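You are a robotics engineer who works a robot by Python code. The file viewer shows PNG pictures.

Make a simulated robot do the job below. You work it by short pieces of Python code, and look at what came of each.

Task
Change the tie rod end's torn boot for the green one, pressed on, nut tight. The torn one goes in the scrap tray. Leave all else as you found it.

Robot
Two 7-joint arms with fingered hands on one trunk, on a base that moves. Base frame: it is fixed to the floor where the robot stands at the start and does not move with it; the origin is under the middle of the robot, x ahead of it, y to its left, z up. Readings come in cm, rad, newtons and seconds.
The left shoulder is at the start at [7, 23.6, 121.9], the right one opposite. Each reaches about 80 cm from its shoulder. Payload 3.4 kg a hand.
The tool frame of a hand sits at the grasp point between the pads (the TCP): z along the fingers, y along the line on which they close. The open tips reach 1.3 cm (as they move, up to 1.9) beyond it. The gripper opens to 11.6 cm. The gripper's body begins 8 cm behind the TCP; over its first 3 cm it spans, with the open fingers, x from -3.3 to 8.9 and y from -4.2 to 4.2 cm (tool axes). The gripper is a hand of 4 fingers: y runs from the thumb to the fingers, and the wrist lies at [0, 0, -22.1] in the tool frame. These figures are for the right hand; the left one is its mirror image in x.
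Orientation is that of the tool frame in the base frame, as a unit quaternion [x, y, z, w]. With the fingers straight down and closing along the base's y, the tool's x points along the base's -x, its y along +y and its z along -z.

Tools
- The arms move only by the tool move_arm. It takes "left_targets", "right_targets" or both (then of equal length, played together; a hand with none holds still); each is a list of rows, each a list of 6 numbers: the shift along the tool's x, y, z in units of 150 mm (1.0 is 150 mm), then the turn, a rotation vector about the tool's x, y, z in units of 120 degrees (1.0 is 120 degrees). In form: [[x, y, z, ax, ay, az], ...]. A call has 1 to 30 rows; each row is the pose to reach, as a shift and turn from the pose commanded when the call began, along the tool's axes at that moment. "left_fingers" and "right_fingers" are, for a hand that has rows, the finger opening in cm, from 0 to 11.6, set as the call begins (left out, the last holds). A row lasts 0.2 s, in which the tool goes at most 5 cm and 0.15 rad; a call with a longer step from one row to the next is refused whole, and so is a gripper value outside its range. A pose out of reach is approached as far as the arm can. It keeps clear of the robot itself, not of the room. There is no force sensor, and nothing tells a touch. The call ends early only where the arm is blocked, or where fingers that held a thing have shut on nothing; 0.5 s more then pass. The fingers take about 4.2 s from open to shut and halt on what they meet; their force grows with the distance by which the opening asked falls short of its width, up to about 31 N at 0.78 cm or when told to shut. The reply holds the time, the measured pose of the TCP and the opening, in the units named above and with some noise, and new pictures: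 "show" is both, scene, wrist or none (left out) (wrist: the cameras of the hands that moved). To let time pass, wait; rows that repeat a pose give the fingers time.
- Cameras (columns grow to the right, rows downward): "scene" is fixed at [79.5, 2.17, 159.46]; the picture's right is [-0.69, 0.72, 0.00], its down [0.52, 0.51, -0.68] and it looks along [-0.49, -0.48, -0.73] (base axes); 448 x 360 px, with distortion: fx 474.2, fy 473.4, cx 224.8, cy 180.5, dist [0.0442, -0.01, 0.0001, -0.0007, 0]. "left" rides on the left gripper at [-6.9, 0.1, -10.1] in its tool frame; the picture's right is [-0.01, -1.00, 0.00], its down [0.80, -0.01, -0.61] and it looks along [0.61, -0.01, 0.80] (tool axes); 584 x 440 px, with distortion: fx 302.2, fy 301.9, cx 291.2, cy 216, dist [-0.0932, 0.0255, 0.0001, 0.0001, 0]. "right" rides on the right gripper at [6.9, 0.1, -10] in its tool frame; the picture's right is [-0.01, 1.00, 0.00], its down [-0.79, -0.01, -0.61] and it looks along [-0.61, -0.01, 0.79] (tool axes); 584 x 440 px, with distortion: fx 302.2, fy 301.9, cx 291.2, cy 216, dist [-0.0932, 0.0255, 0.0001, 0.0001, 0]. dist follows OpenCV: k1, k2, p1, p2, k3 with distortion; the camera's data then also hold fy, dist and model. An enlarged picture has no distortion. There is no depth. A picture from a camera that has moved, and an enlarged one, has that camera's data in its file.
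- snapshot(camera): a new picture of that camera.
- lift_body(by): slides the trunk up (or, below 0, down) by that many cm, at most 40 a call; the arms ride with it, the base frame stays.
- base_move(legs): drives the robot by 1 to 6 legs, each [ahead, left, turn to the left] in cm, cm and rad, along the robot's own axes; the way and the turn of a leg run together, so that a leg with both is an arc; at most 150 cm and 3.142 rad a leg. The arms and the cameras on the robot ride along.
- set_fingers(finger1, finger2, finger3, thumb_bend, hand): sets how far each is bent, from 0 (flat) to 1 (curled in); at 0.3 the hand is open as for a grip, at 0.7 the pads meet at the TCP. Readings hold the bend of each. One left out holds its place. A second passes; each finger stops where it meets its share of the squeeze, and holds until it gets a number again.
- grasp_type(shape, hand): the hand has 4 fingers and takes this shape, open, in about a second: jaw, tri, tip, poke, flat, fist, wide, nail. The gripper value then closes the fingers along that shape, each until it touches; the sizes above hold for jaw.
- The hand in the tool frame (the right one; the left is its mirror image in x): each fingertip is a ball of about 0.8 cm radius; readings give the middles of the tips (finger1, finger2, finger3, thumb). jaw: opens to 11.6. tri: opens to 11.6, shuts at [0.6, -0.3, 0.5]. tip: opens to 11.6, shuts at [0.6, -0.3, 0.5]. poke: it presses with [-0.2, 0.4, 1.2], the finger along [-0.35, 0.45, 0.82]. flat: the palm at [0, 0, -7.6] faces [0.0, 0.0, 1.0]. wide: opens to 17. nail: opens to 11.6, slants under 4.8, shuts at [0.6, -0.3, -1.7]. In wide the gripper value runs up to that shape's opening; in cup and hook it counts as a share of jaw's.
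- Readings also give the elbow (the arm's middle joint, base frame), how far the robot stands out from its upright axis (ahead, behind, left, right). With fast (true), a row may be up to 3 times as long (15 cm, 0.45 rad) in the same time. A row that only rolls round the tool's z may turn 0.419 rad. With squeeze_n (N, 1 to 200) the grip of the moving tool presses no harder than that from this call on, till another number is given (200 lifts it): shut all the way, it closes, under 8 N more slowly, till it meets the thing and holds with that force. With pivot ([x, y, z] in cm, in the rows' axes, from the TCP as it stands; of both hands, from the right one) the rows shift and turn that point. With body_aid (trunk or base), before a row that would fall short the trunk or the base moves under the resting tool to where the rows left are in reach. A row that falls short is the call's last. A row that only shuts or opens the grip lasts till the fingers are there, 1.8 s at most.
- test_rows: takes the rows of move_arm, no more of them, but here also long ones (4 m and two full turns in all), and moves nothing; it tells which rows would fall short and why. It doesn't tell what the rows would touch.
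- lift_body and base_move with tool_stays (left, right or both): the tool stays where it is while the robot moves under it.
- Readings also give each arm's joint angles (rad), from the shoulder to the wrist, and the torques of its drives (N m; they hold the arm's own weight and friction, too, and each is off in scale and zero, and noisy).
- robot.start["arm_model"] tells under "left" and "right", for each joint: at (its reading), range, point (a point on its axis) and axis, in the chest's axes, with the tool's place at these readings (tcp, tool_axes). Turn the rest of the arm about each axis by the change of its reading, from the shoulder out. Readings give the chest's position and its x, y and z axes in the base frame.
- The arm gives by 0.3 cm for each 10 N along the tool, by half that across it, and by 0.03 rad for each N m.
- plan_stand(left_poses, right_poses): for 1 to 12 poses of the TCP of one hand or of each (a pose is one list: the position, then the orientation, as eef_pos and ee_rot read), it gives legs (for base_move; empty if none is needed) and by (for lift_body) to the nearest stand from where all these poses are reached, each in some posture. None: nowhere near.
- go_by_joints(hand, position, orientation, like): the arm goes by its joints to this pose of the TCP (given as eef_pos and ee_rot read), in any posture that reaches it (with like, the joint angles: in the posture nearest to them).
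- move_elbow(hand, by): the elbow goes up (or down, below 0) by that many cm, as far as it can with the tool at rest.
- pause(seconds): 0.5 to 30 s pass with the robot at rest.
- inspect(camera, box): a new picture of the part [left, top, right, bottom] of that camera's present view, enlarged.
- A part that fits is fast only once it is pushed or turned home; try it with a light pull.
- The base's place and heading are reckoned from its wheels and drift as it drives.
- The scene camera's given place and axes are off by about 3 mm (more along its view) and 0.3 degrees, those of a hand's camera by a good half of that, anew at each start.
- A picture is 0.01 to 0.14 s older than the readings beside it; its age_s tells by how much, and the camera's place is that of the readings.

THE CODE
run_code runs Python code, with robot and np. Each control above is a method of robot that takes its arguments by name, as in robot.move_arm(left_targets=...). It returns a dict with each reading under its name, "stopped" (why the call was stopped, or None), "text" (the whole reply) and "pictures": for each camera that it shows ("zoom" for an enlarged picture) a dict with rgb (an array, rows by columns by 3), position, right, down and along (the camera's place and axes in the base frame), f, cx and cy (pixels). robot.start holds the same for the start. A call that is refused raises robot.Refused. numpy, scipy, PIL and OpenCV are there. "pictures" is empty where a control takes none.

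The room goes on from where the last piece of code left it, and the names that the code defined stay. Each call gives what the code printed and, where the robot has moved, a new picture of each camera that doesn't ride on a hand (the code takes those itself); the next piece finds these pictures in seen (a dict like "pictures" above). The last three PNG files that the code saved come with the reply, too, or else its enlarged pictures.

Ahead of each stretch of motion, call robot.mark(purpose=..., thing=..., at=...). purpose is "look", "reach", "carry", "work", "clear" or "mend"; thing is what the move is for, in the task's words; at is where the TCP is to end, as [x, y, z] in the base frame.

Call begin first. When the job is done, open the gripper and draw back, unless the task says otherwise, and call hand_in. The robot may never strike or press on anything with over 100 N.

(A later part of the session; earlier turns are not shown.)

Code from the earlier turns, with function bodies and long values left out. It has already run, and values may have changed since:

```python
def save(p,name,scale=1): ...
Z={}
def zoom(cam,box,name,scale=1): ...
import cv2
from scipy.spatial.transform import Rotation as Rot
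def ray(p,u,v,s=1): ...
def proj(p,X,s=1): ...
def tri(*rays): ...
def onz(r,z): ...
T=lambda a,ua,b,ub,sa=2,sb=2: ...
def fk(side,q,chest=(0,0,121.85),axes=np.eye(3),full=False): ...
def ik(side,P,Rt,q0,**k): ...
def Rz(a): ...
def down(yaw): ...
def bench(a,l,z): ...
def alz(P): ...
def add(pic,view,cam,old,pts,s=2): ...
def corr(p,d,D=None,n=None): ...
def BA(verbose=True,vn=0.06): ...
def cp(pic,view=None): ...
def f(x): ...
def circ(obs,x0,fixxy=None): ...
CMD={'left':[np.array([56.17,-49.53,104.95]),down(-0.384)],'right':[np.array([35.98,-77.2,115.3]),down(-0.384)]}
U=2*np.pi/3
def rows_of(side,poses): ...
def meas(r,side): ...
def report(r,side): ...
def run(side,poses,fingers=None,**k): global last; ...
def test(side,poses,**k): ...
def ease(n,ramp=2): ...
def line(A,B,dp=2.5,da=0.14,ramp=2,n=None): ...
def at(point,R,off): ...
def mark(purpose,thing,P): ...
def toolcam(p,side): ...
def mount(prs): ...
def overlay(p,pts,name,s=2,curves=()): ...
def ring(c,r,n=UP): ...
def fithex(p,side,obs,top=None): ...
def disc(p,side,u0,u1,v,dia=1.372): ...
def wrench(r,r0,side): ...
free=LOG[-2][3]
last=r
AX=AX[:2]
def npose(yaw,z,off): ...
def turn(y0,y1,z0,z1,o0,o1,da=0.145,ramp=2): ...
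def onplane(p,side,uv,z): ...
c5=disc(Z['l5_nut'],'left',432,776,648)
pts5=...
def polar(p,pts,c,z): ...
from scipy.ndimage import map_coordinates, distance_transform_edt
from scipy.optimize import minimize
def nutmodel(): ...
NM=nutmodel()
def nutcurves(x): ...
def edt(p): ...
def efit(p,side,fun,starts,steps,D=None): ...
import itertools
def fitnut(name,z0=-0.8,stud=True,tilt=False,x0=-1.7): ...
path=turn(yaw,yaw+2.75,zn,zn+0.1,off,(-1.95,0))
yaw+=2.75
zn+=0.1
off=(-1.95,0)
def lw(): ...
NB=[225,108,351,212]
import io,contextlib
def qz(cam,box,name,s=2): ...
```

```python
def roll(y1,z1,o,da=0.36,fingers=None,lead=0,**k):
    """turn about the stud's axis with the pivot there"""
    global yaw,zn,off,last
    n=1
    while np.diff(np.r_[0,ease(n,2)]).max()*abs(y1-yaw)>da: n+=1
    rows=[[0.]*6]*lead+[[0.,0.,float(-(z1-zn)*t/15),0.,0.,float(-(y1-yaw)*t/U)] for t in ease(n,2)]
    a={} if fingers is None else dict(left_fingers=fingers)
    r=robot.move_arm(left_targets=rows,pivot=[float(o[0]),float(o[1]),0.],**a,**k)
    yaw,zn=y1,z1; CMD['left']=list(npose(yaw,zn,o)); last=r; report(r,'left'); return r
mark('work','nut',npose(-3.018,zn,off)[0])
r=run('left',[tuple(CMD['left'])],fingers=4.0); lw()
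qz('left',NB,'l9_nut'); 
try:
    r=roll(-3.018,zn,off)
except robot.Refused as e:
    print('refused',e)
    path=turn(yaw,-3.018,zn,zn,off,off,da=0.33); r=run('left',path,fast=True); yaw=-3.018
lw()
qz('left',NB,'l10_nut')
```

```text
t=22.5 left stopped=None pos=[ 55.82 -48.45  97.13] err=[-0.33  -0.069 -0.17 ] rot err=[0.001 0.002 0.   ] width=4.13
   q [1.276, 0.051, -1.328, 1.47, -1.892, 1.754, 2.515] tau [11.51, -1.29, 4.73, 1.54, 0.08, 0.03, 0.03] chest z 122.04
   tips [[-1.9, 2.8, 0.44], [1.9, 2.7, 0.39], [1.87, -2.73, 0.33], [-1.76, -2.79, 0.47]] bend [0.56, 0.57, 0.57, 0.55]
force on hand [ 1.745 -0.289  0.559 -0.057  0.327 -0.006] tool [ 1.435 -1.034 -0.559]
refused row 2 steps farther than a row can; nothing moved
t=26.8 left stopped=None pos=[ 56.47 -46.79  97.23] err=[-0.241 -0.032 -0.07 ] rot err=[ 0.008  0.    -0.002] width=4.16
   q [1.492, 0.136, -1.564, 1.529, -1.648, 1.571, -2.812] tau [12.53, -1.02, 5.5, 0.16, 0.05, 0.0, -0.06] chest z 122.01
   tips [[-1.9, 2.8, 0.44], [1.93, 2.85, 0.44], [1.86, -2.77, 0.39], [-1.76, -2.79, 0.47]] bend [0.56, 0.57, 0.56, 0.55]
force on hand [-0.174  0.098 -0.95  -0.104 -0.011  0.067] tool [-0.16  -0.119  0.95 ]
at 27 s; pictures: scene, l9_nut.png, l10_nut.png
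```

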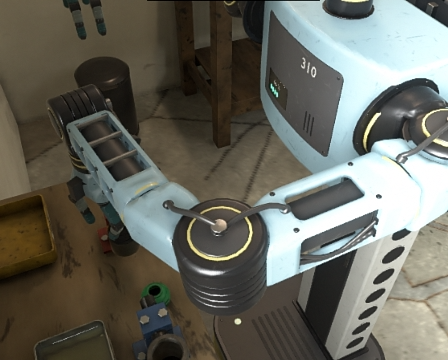

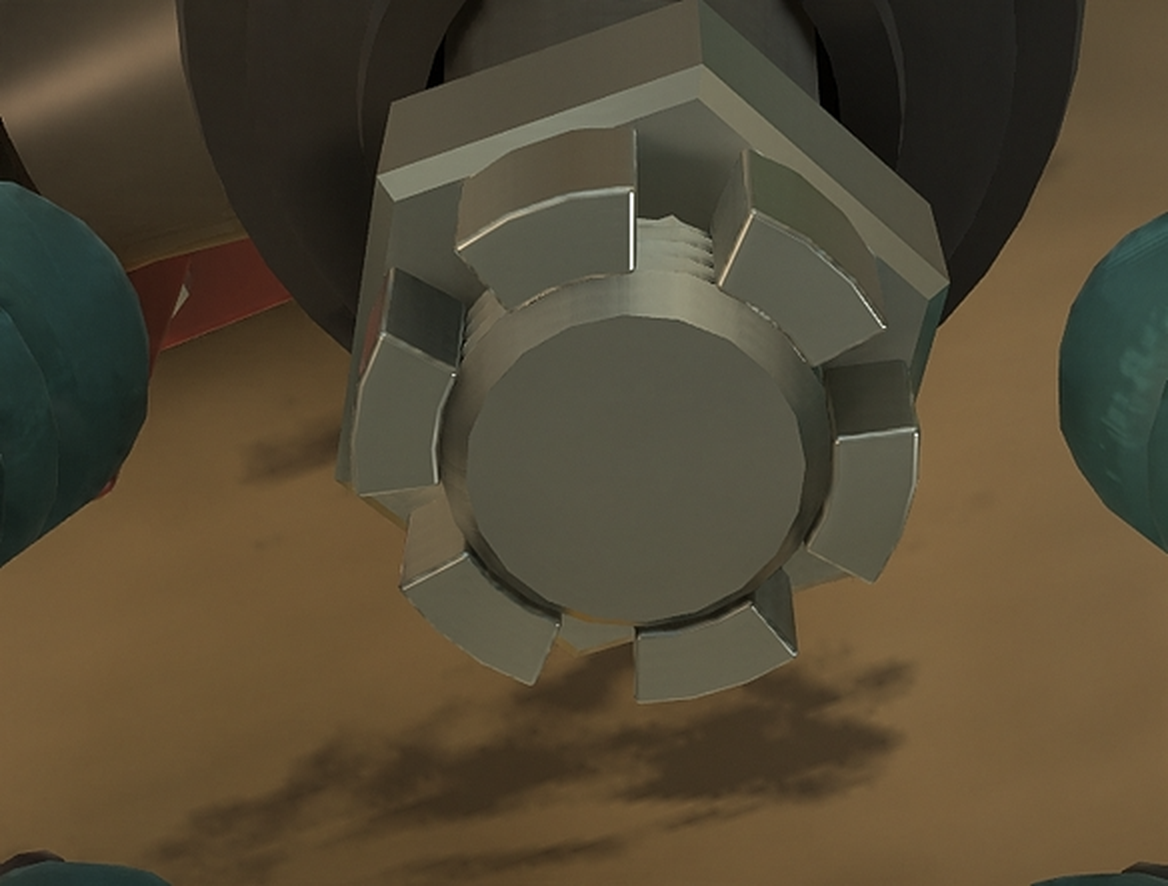

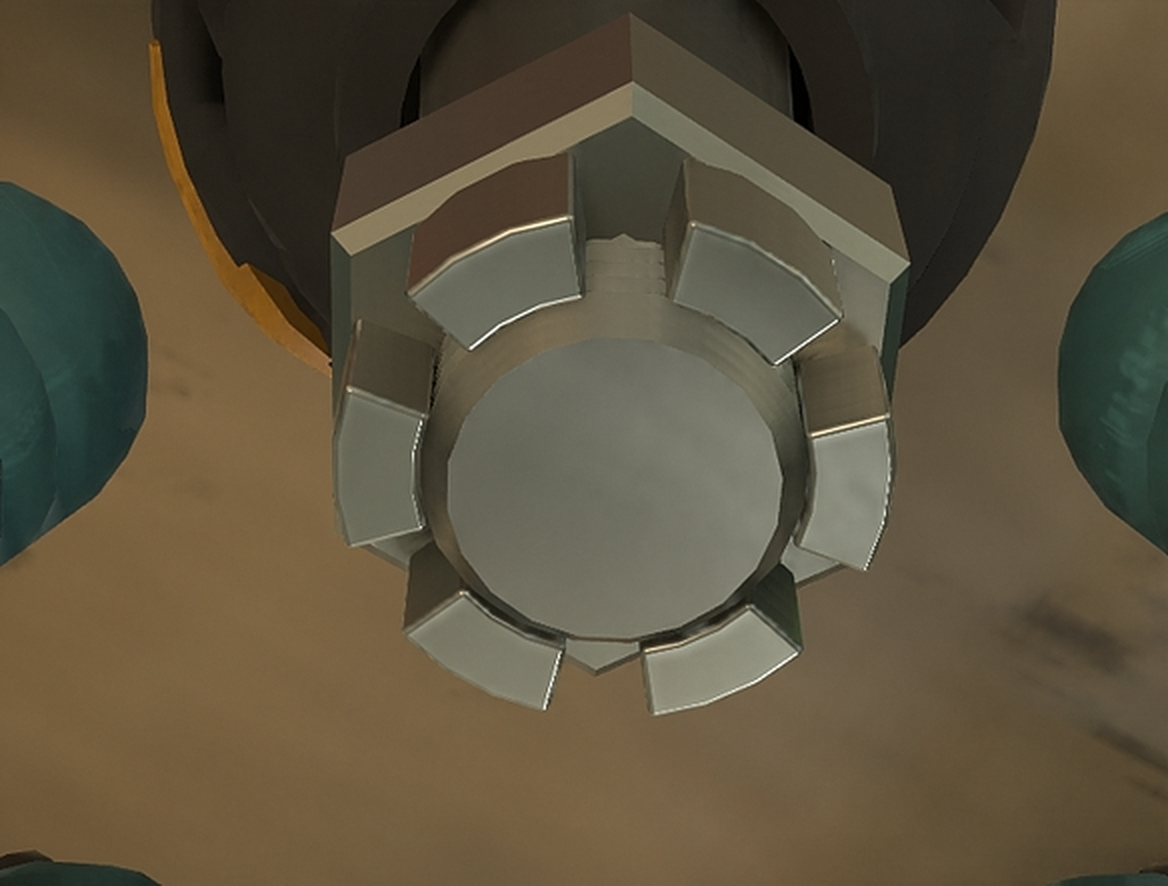

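```python
fitnut('l9_nut'); fitnut('l10_nut')
```

```text
nut top [-2.093 -0.141 -0.769  0.183] cost 1.23
stud top z [-0.873] nut rise 0.045937499999999826 cost 0.97
nut top [-1.997 -0.044 -0.758  0.049] cost 0.91
stud top z [-0.856] nut rise 0.051749999999999824 cost 1.23
at 27 s; pictures: l9_nut.png, l10_nut.png
```

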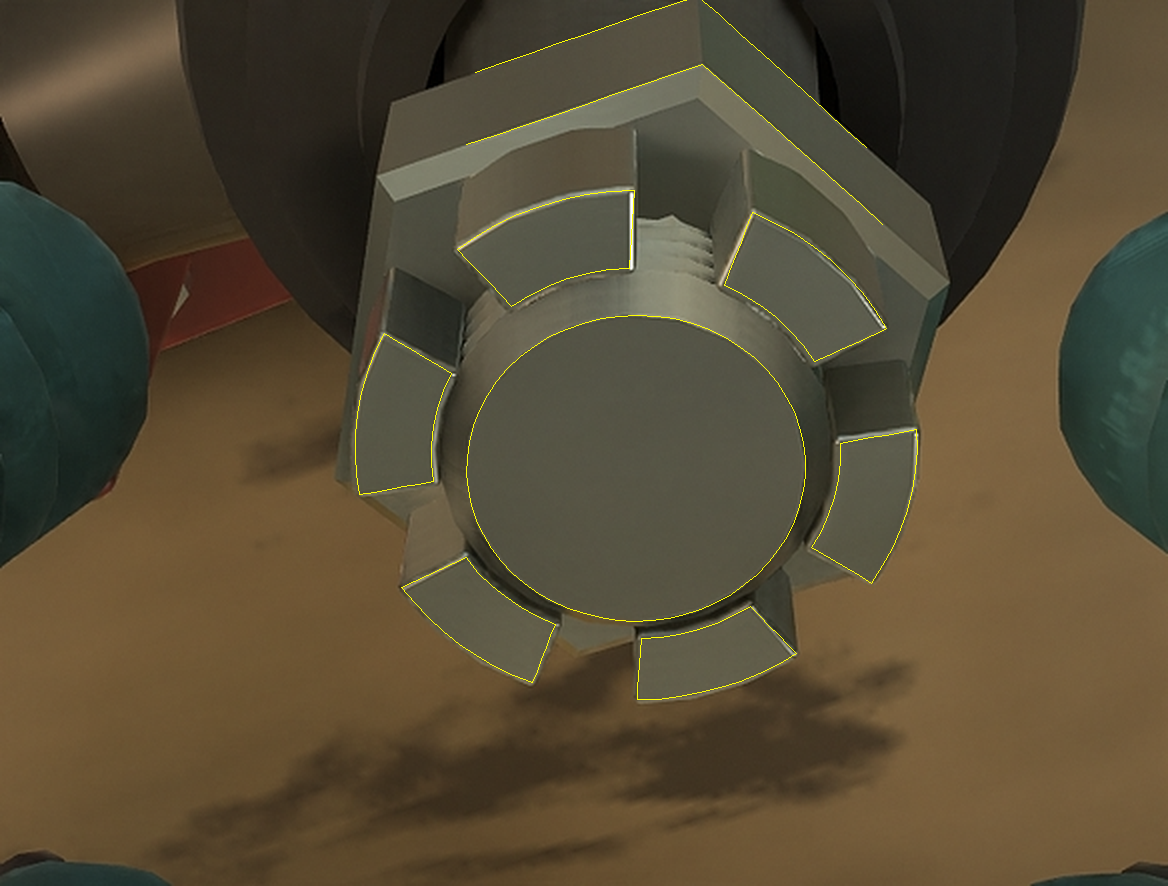

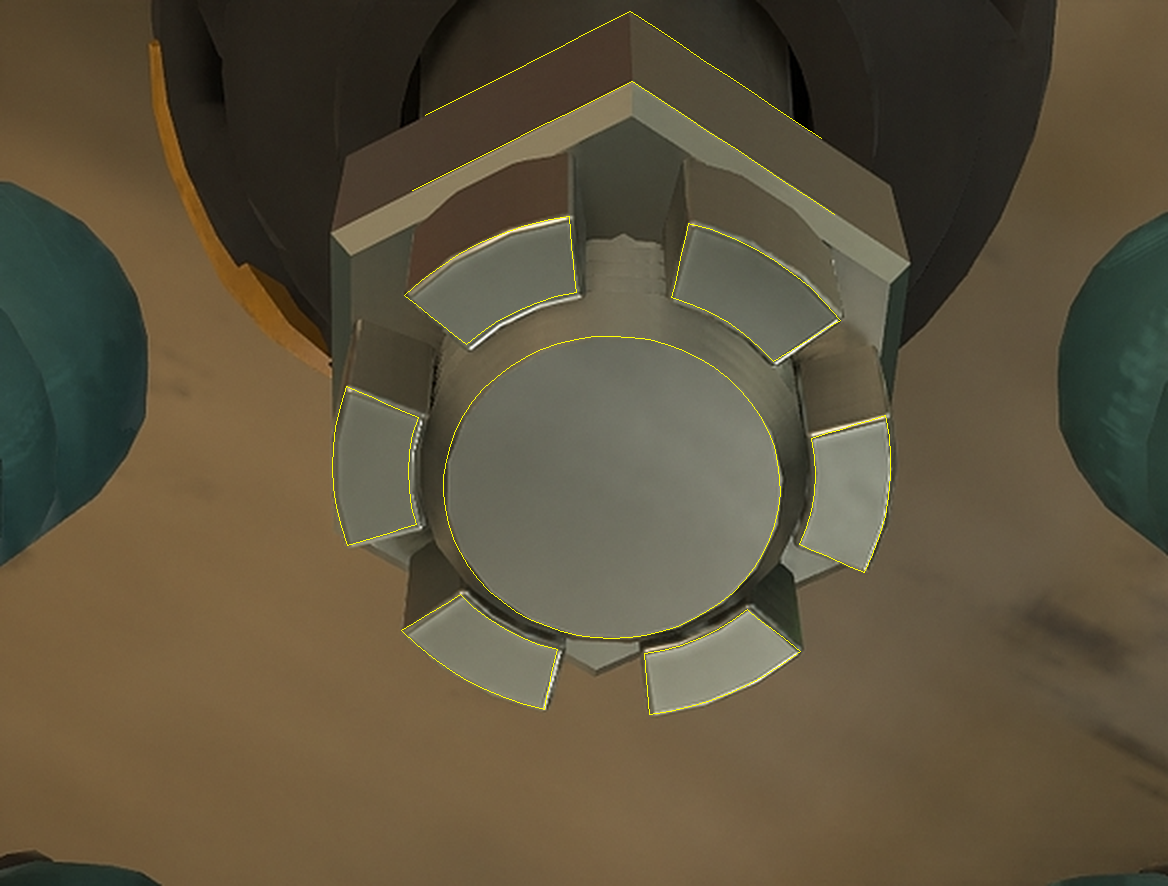

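```python
yaw=-3.06; off=(-1.9,0.02)
r=run('left',[npose(yaw,zn,off)]*2,fingers=0,squeeze_n=8); lw()
qz('left',NB,'l11_nut'); fitnut('l11_nut')
p=robot.snapshot(camera='left')['pictures']['left']; save(p,'l.png',1.5)
```

```text
t=27.7 left stopped=None pos=[ 56.28 -46.81  97.17] err=[-0.388  0.013 -0.13 ] rot err=[0.002 0.002 0.   ] width=2.34
   q [1.492, 0.138, -1.564, 1.532, -1.649, 1.564, -2.85] tau [11.67, -0.58, 5.66, 0.05, 0.11, -0.07, -0.05] chest z 122.01
   tips [[-1.81, 2.03, 0.48], [1.84, 1.93, 0.51], [1.88, -2.08, 0.45], [-1.8, -2.09, 0.45]] bend [0.61, 0.63, 0.62, 0.62]
force on hand [-0.286  0.159 -0.297 -0.062 -0.106  0.052] tool [-0.272 -0.182  0.297]
nut top [-1.896 -0.029 -0.773  0.01 ] cost 0.9
stud top z [-0.864] nut rise 0.059249999999999886 cost 1.17
at 28 s; pictures: scene, l11_nut.png, l.png
```

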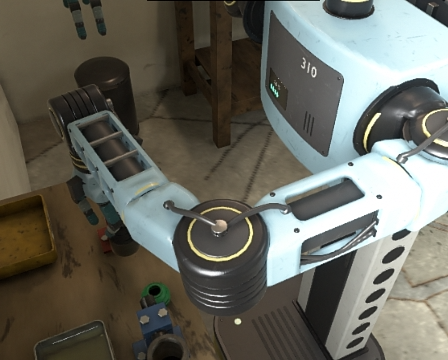

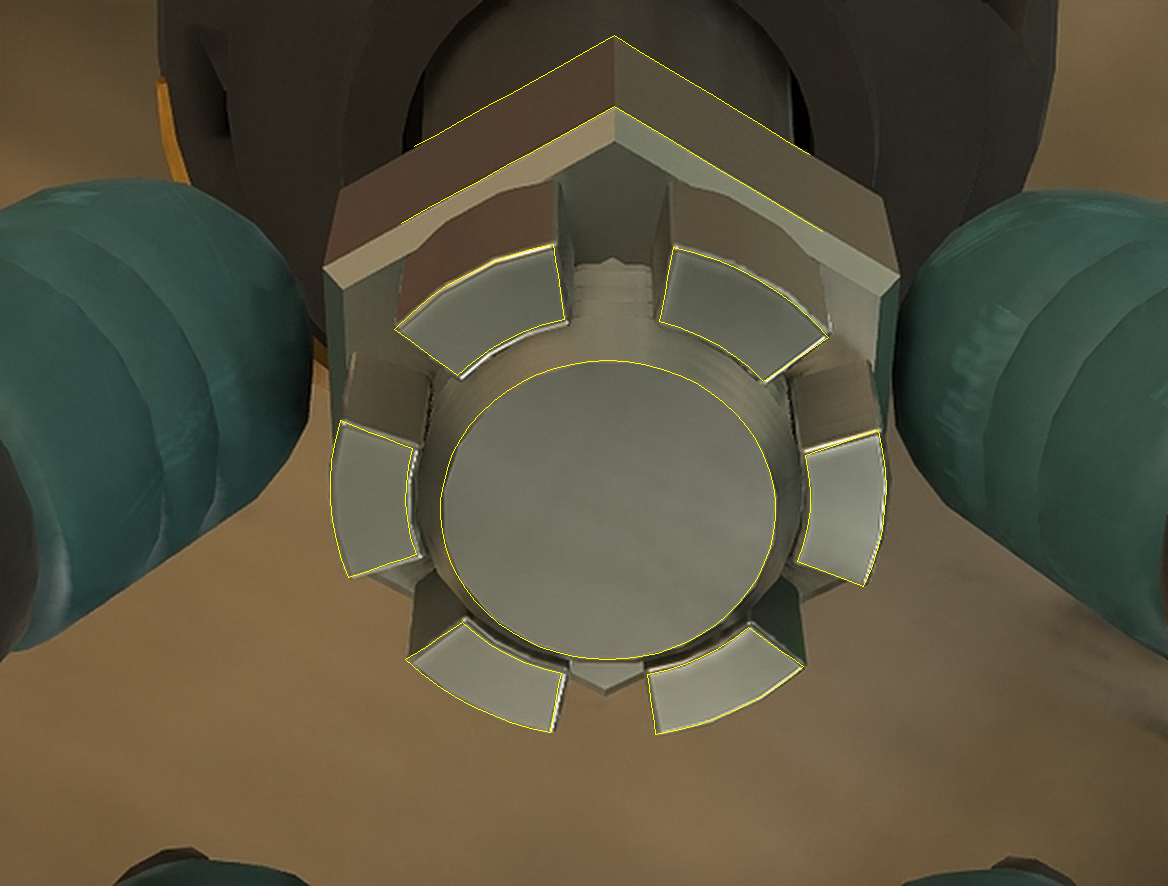

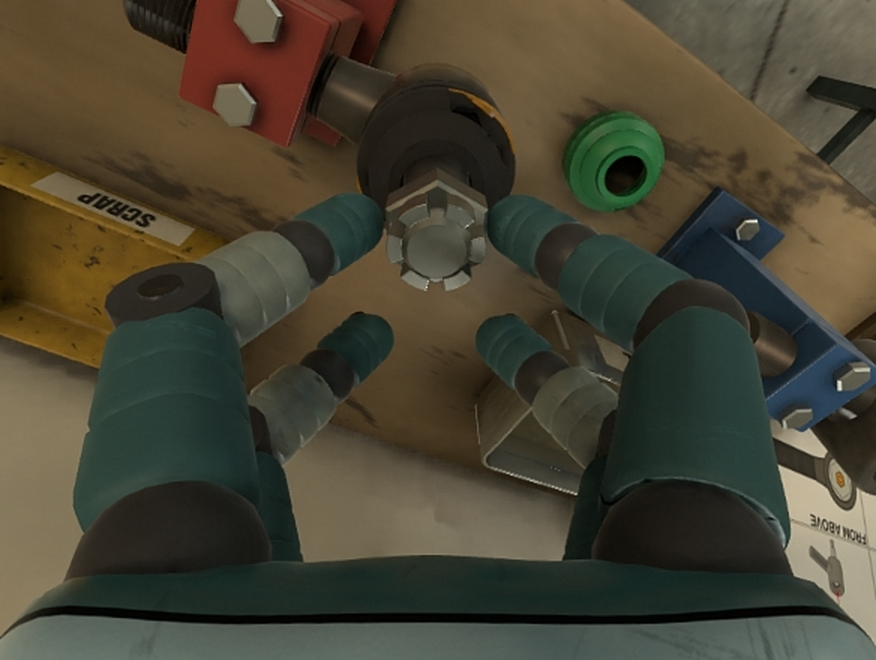

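```python
r=robot.pause(seconds=0.5); last=r; report(r,'left'); lw()
qz('left',NB,'l12_nut'); fitnut('l12_nut')
```

```text
t=28.2 left stopped=None pos=[ 56.28 -46.81  97.16] err=[-0.388  0.013 -0.14 ] rot err=[0.002 0.002 0.   ] width=2.26
   q [1.492, 0.138, -1.564, 1.534, -1.649, 1.564, -2.848] tau [12.78, 0.14, 5.74, 0.39, 0.12, 0.17, 0.01] chest z 122.0
   tips [[-1.81, 2.06, 0.55], [1.95, 1.16, 0.53], [1.96, -1.3, 0.45], [-1.87, -2.25, 0.44]] bend [0.61, 0.67, 0.67, 0.6]
force on hand [-0.307 -1.221 -2.127 -0.008 -0.066 -0.004] tool [-0.405  1.192  2.127]
nut top [-1.881 -0.031 -0.753  0.009] cost 0.88
stud top z [-0.853] nut rise 0.05062499999999978 cost 0.94
at 28 s; pictures: scene, l12_nut.png
```

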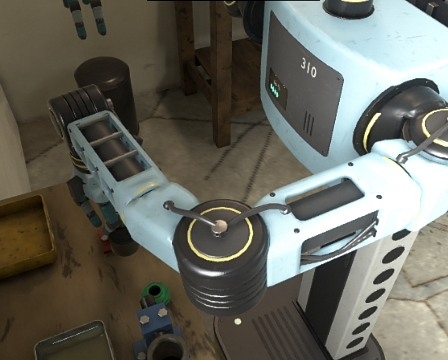

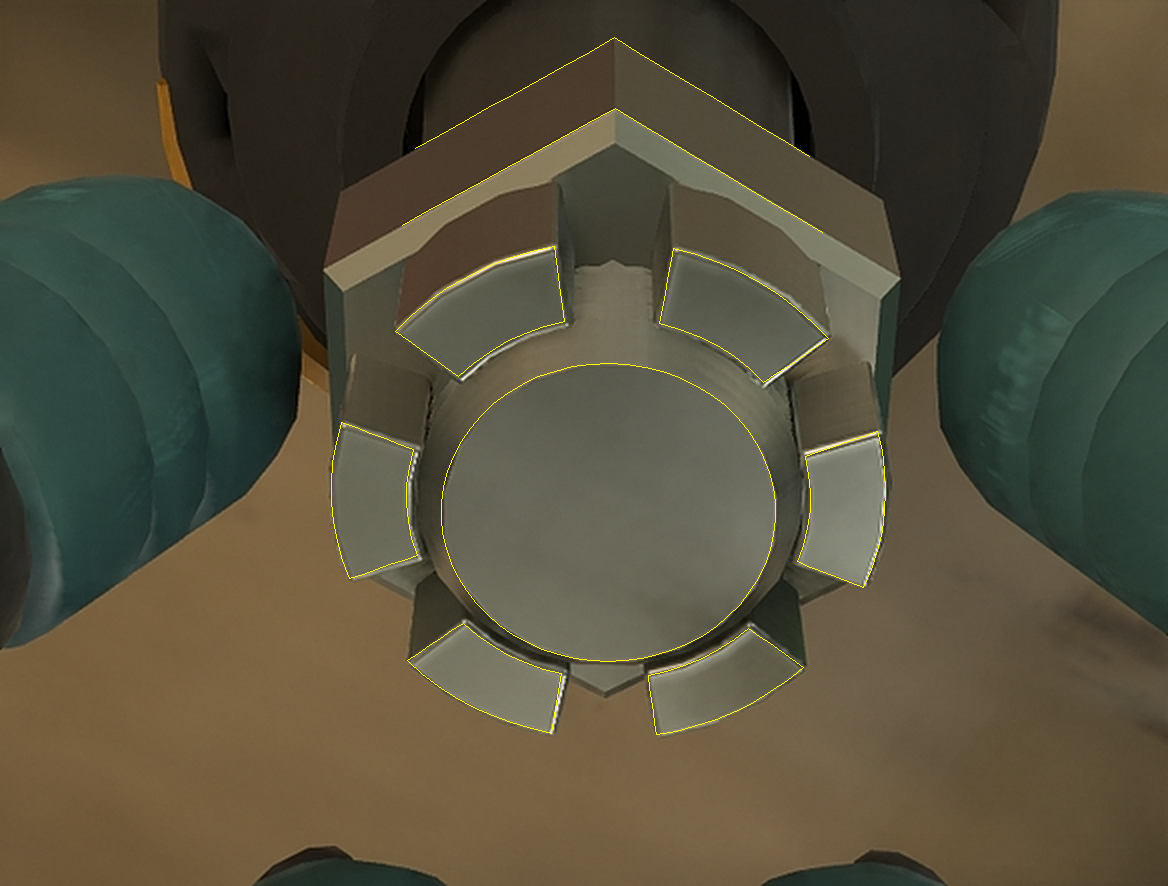

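```python
r=robot.pause(seconds=1.0); last=r; report(r,'left'); lw()
qz('left',NB,'l13_nut'); fitnut('l13_nut')
p=robot.snapshot(camera='left')['pictures']['left']; save(p,'l.png',1.5)
```

```text
t=29.8 left stopped=None pos=[ 56.27 -46.83  97.16] err=[-0.398 -0.007 -0.14 ] rot err=[0.002 0.    0.004] width=1.52
   q [1.492, 0.14, -1.564, 1.536, -1.649, 1.564, -2.848] tau [12.4, -0.25, 5.45, 0.56, 0.09, 0.31, 0.02] chest z 122.0
   tips [[-1.94, 1.9, 0.46], [1.89, 0.46, 0.43], [1.81, -0.56, 0.45], [-1.84, -2.01, 0.37]] bend [0.63, 0.71, 0.71, 0.61]
force on hand [ 0.004 -1.6   -1.516 -0.047  0.041 -0.008] tool [-0.127  1.595  1.516]
nut top [-1.867 -0.04  -0.741  0.012] cost 0.84
stud top z [-0.84] nut rise 0.05062499999999956 cost 1.09
at 30 s; pictures: scene, l13_nut.png, l.png
```

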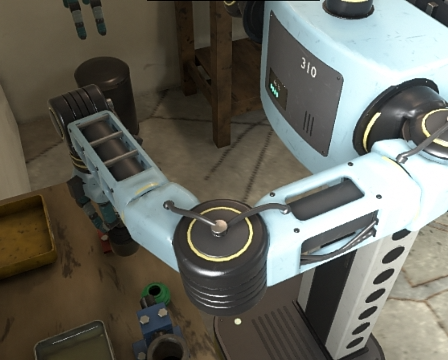

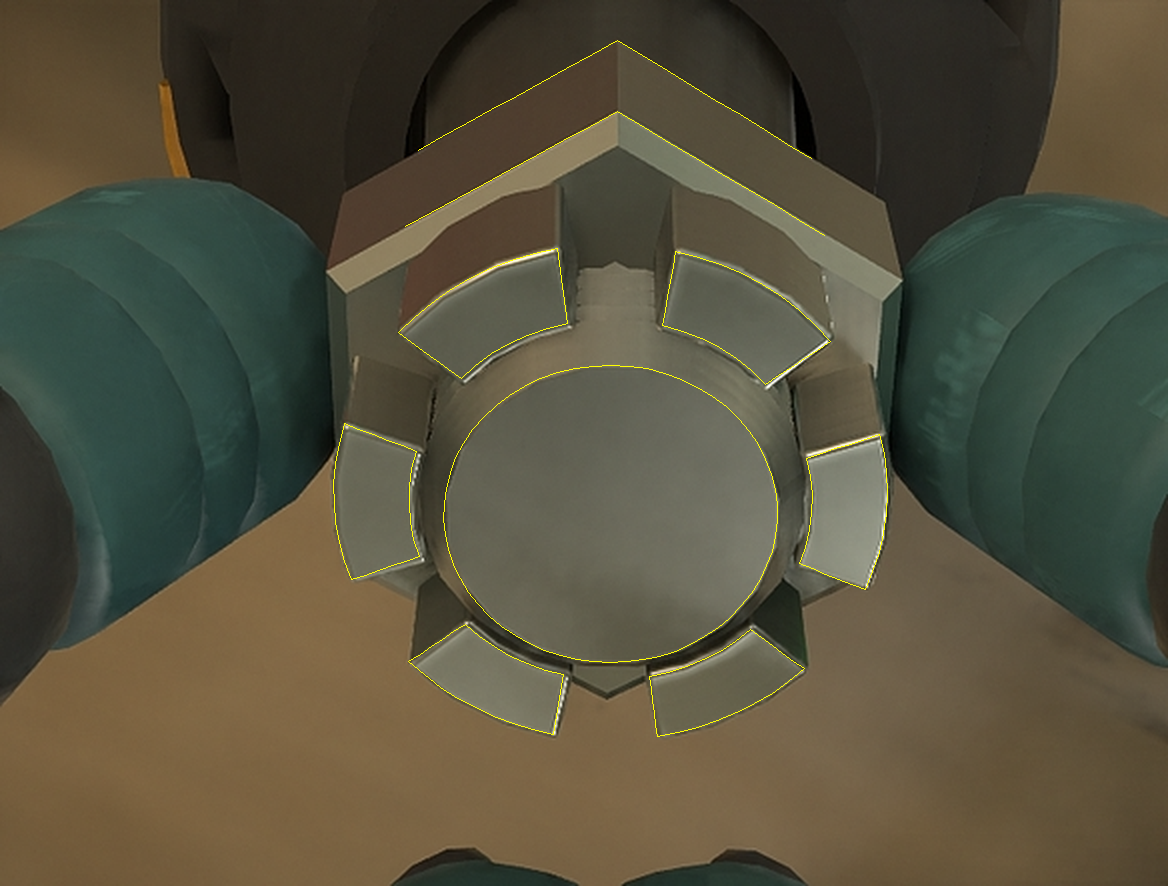

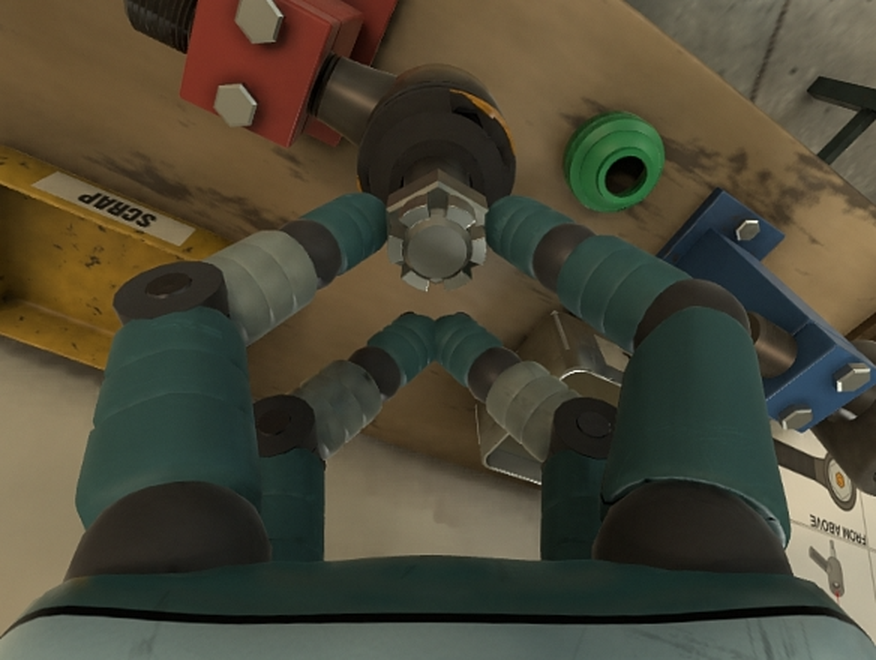

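```python
AX=AX+[0,0.07]
path=turn(yaw,2.40,zn,zn+0.28,off,(-1.88,-0.02),da=0.2); print(len(path))
mark('work','nut',path[-1][0])
r=run('left',path,fast=True); yaw=2.40; zn+=0.28; off=(-1.88,-0.02); lw()
qz('left',NB,'l14_nut'); fitnut('l14_nut')
```

```text
30
t=36.4 left stopped=None pos=[ 55.74 -48.19  97.4 ] err=[-0.409  0.023 -0.18 ] rot err=[0.003 0.001 0.001] width=1.46
   q [1.299, 0.063, -1.344, 1.482, -1.864, 1.747, 2.578] tau [11.87, -0.99, 5.4, 1.37, 0.23, 0.4, 0.06] chest z 122.01
   tips [[-1.85, 1.71, 0.47], [1.85, 0.58, 0.59], [1.81, -0.56, 0.45], [-1.79, -1.99, 0.44]] bend [0.64, 0.71, 0.71, 0.61]
force on hand [ 1.654 -2.029 -1.701 -0.061  0.226 -0.04 ] tool [2.59  0.379 1.701]
nut top [-1.891 -0.07  -0.612 -0.411] cost 1.0
stud top z [-0.598] nut rise 0.16424999999999987 cost 1.1
at 36 s; pictures: scene, l14_nut.png
```

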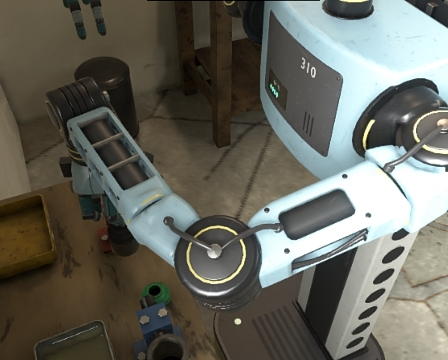

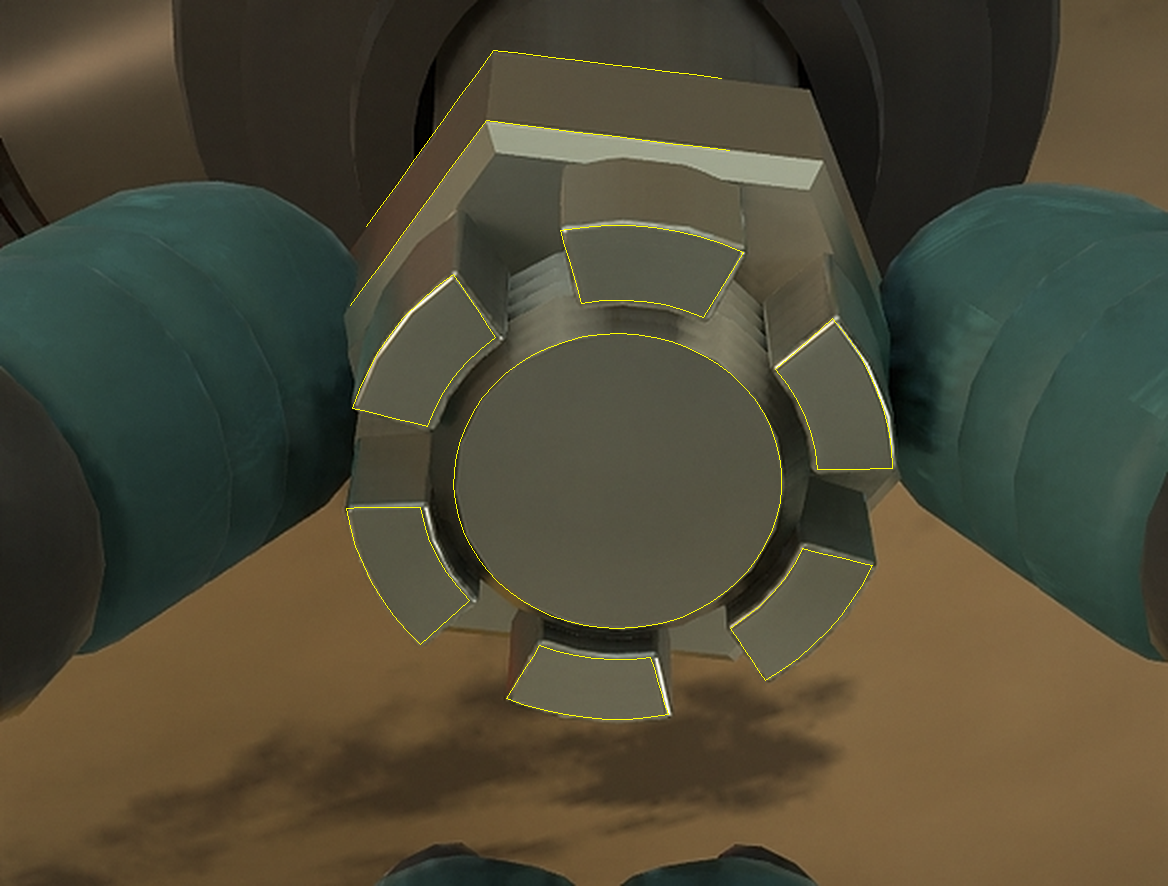

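```python
def regrip(y1,z1,sq,name,o=(-1.88,-0.02)):
    global yaw,zn,off
    mark('work','nut',npose(y1,z1,o)[0])
    run('left',[tuple(CMD['left'])],fingers=3.9)
    path=turn(yaw,y1,zn,z1,off,o,da=0.36); r=run('left',path,fast=True); yaw,zn,off=y1,z1,o
    assert r['stopped'] is None
    qz('left',NB,name+'a')
    run('left',[tuple(CMD['left'])],fingers=0,squeeze_n=sq); lw()
    qz('left',NB,name+'b')
regrip(-2.425,zn-0.12,14,'l15')
fitnut('l15a'); fitnut('l15b')
```

```text
t=37.5 left stopped=None pos=[ 55.74 -48.24  97.45] err=[-0.409 -0.027 -0.13 ] rot err=[0.003 0.003 0.001] width=3.96
   q [1.3, 0.059, -1.344, 1.477, -1.862, 1.749, 2.576] tau [12.41, -1.19, 5.27, 1.48, 0.09, 0.01, 0.01] chest z 122.01
   tips [[-1.9, 2.79, 0.49], [1.99, 2.73, 0.35], [1.94, -2.65, 0.45], [-1.96, -2.7, 0.45]] bend [0.57, 0.57, 0.57, 0.56]
t=41.3 left stopped=None pos=[ 55.89 -45.7   97.41] err=[-0.316  0.008 -0.05 ] rot err=[0.008 0.001 0.   ] width=3.97
   q [1.485, 0.171, -1.552, 1.593, -1.655, 1.583, -2.189] tau [12.51, -0.16, 6.01, -0.04, 0.09, 0.08, -0.01] chest z 121.89
   tips [[-1.91, 2.66, 0.5], [1.9, 2.71, 0.48], [1.91, -2.72, 0.37], [-1.96, -2.7, 0.45]] bend [0.57, 0.57, 0.56, 0.56]
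t=44.5 left stopped=None pos=[ 55.93 -45.71  97.43] err=[-0.276 -0.002 -0.03 ] rot err=[0.008 0.001 0.001] width=1.42
   q [1.485, 0.173, -1.552, 1.593, -1.655, 1.583, -2.189] tau [11.99, -0.47, 5.92, 0.18, 0.09, 0.08, -0.01] chest z 121.89
   tips [[-1.95, 1.95, 0.44], [1.99, 0.59, 0.42], [1.88, -0.61, 0.52], [-1.96, -1.97, 0.4]] bend [0.62, 0.72, 0.71, 0.62]
force on hand [-0.274 -0.46  -1.457 -0.065 -0.058  0.015] tool [-0.509  0.167  1.457]
nut top [-1.898  0.064 -0.699  0.   ] cost 1.07
stud top z [-0.682] nut rise 0.16687499999999975 cost 0.83
nut top [-1.934  0.039 -0.665  0.007] cost 1.05
stud top z [-0.658] nut rise 0.1563749999999998 cost 1.65
at 45 s; pictures: scene, l15a.png, l15b.png
```

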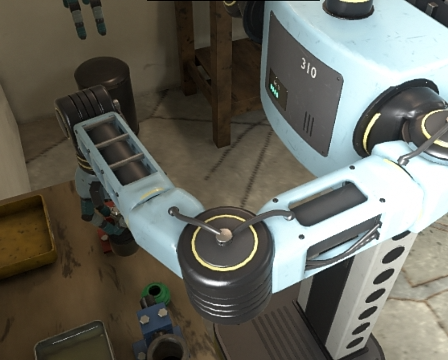

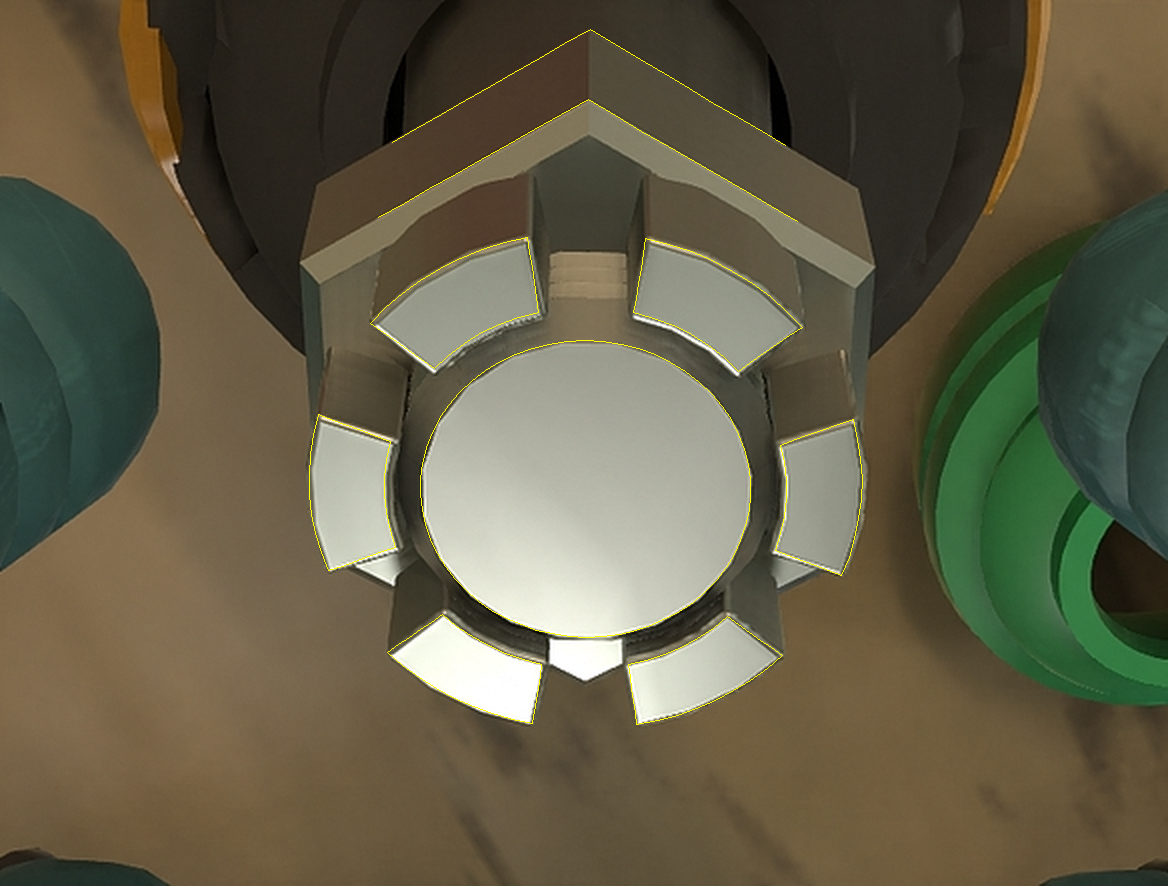

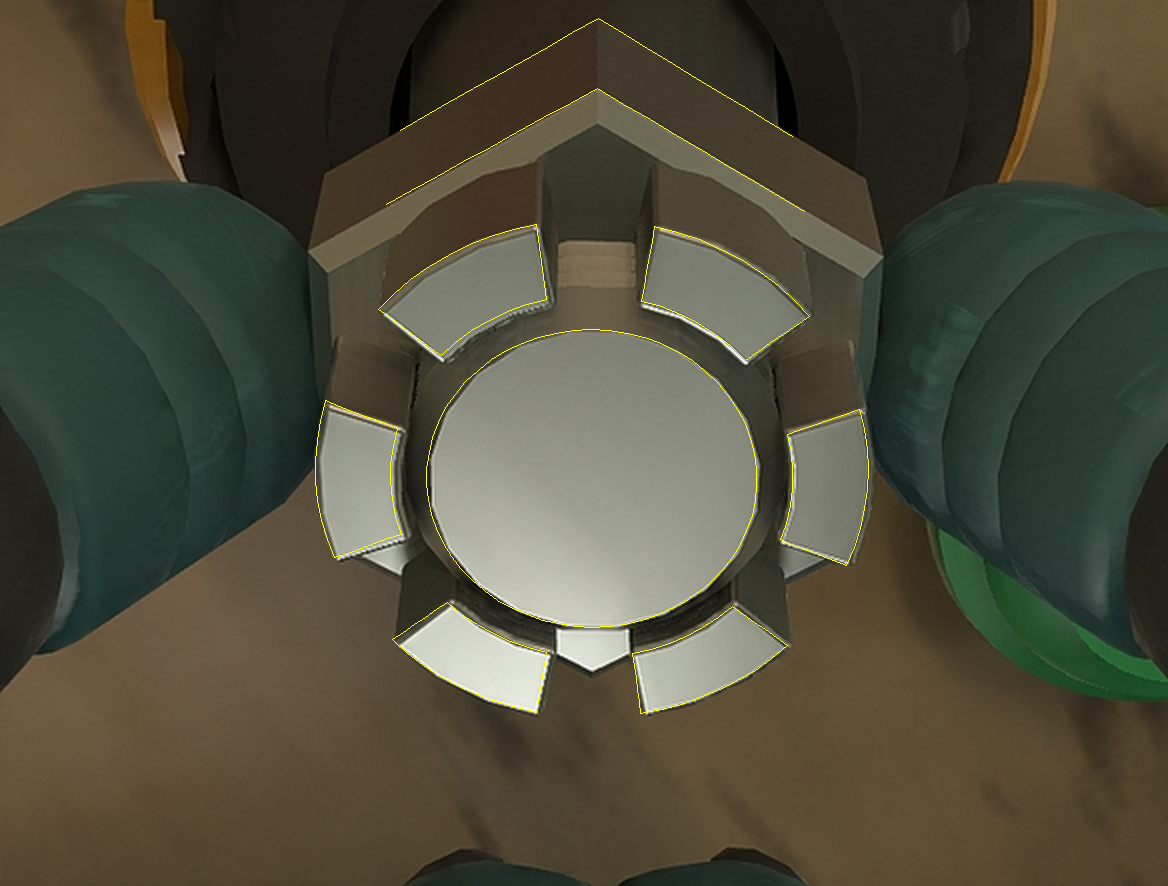

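```python
def stroke(y1,dz,name,da=0.2,o=None,**k):
    global yaw,zn,off
    o=o or off
    path=turn(yaw,y1,zn,zn+dz,off,o,da=da)
    mark('work','nut',path[-1][0])
    r=run('left',path,fast=da>0.15,**k); yaw=y1; zn+=dz; off=o; lw()
    qz('left',NB,name)
stroke(2.6,0.2,'l16'); fitnut('l16')
```

```text
t=50.7 left stopped=None pos=[ 56.09 -47.85  97.45] err=[-0.286  0.064 -0.21 ] rot err=[-0.002  0.001 -0.001] width=1.5
   q [1.278, 0.07, -1.321, 1.492, -1.887, 1.763, 2.766] tau [12.85, -2.25, 6.64, 2.68, 0.38, 0.0, 0.09] chest z 121.95
   tips [[-1.96, 1.72, 0.43], [1.92, 0.52, 0.48], [1.88, -0.61, 0.52], [-1.92, -1.78, 0.29]] bend [0.64, 0.71, 0.71, 0.61]
force on hand [ 3.357 -0.535 -5.354 -0.029  0.354 -0.065] tool [ 3.153 -1.272  5.354]
nut top [-1.974 -0.043 -0.727  0.374] cost 1.06
stud top z [-0.591] nut rise 0.2854687499999996 cost 0.73
at 51 s; pictures: scene, l16.png
```

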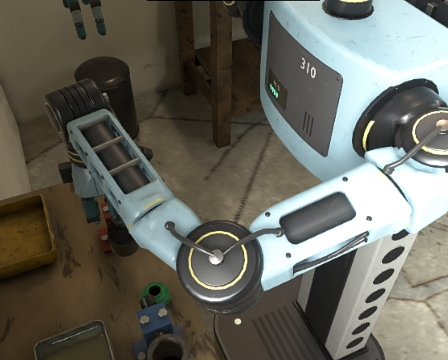

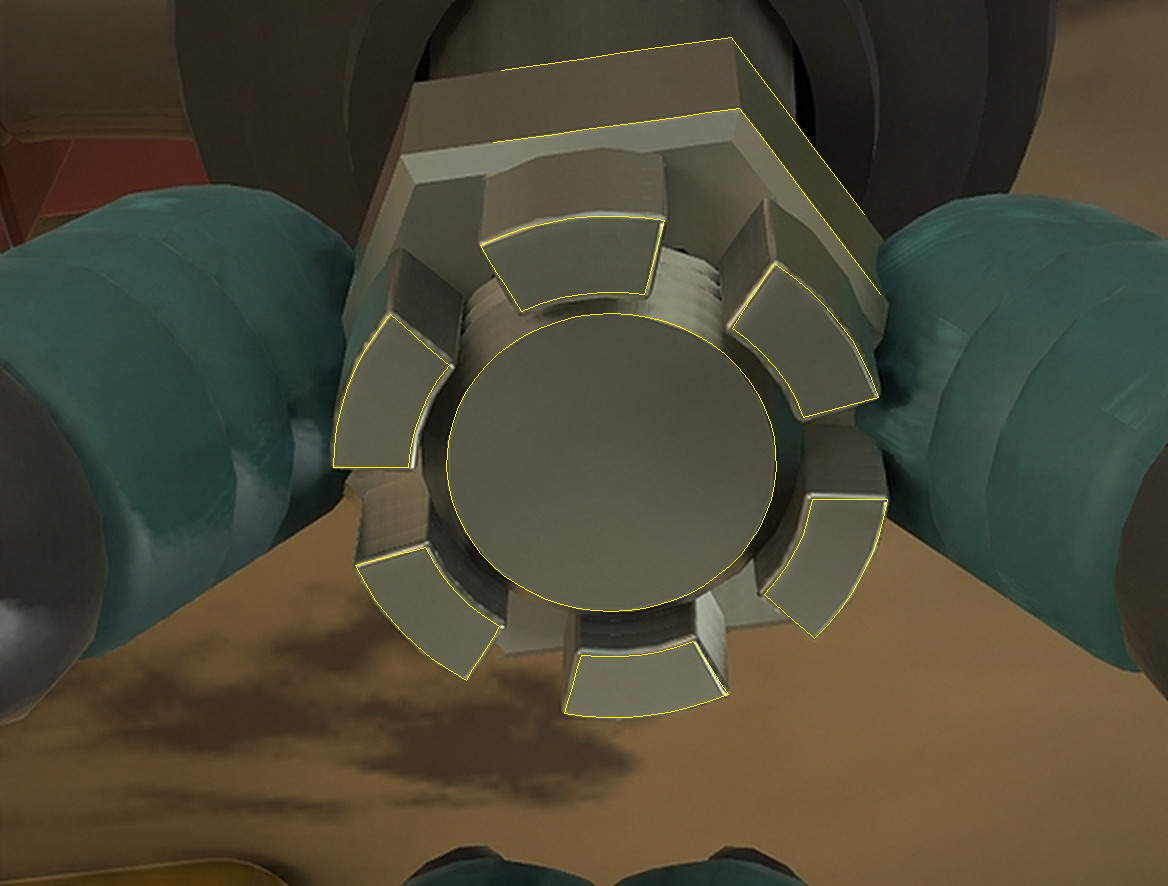

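```python
regrip(-3.01,zn-0.08,14,'l17')
x,y=fitnut('l17b')
if abs(x[0]+1.9)<0.25:
    stroke(2.45,0.25,'l18'); fitnut('l18')
```

```text
t=51.9 left stopped=None pos=[ 56.15 -47.89  97.48] err=[-0.226  0.024 -0.18 ] rot err=[-0.001  0.002  0.001] width=3.92
   q [1.279, 0.068, -1.319, 1.487, -1.883, 1.765, 2.765] tau [12.14, -1.12, 4.68, 1.58, 0.15, -0.02, 0.05] chest z 121.98
   tips [[-1.9, 2.63, 0.41], [1.91, 2.65, 0.47], [1.88, -2.84, 0.38], [-1.94, -2.66, 0.4]] bend [0.57, 0.57, 0.57, 0.56]
t=56.1 left stopped=None pos=[ 56.27 -46.64  97.58] err=[-0.372  0.061  0.   ] rot err=[ 0.006  0.004 -0.002] width=3.91
   q [1.494, 0.141, -1.555, 1.536, -1.642, 1.576, -2.805] tau [12.57, -0.16, 5.77, 0.34, 0.09, 0.01, -0.02] chest z 122.01
   tips [[-1.89, 2.69, 0.43], [1.8, 2.78, 0.46], [1.88, -2.84, 0.38], [-1.94, -2.66, 0.4]] bend [0.57, 0.56, 0.56, 0.56]
t=58.4 left stopped=None pos=[ 56.26 -46.66  97.54] err=[-0.382  0.041 -0.04 ] rot err=[ 0.006  0.004 -0.002] width=1.91
   q [1.494, 0.141, -1.555, 1.536, -1.644, 1.574, -2.803] tau [12.66, 0.1, 5.78, 0.2, 0.04, 0.16, 0.02] chest z 122.01
   tips [[-1.86, 1.87, 0.37], [1.91, 0.18, 0.2], [1.92, -0.85, 0.17], [-1.87, -1.86, 0.41]] bend [0.63, 0.73, 0.7, 0.61]
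force on hand [-0.627 -0.998 -1.955 -0.026 -0.063 -0.014] tool [-0.753  0.907  1.955]
nut top [-1.9    0.003 -0.675  0.004] cost 0.88
stud top z [-0.54] nut rise 0.2849999999999997 cost 0.86
t=64.9 left stopped=None pos=[ 55.93 -47.99  97.67] err=[-0.281  0.152 -0.16 ] rot err=[ 0.001 -0.003 -0.003] width=1.79
   q [1.314, 0.07, -1.351, 1.492, -1.85, 1.742, 2.628] tau [12.17, -1.33, 5.98, 2.01, 0.56, 0.5, 0.07] chest z 121.85
   tips [[-1.92, 1.65, 0.36], [1.91, 0.18, 0.2], [1.92, -0.85, 0.17], [-1.74, -1.82, 0.29]] bend [0.64, 0.73, 0.7, 0.62]
force on hand [ 3.038 -2.896 -3.889 -0.035  0.221 -0.051] tool [4.187 0.292 3.889]
nut top [-1.955 -0.015 -0.633  0.363] cost 1.29
stud top z [-0.378] nut rise 0.4055624999999997 cost 0.92
at 65 s; pictures: scene, l17a.png, l17b.png, l18.png
```

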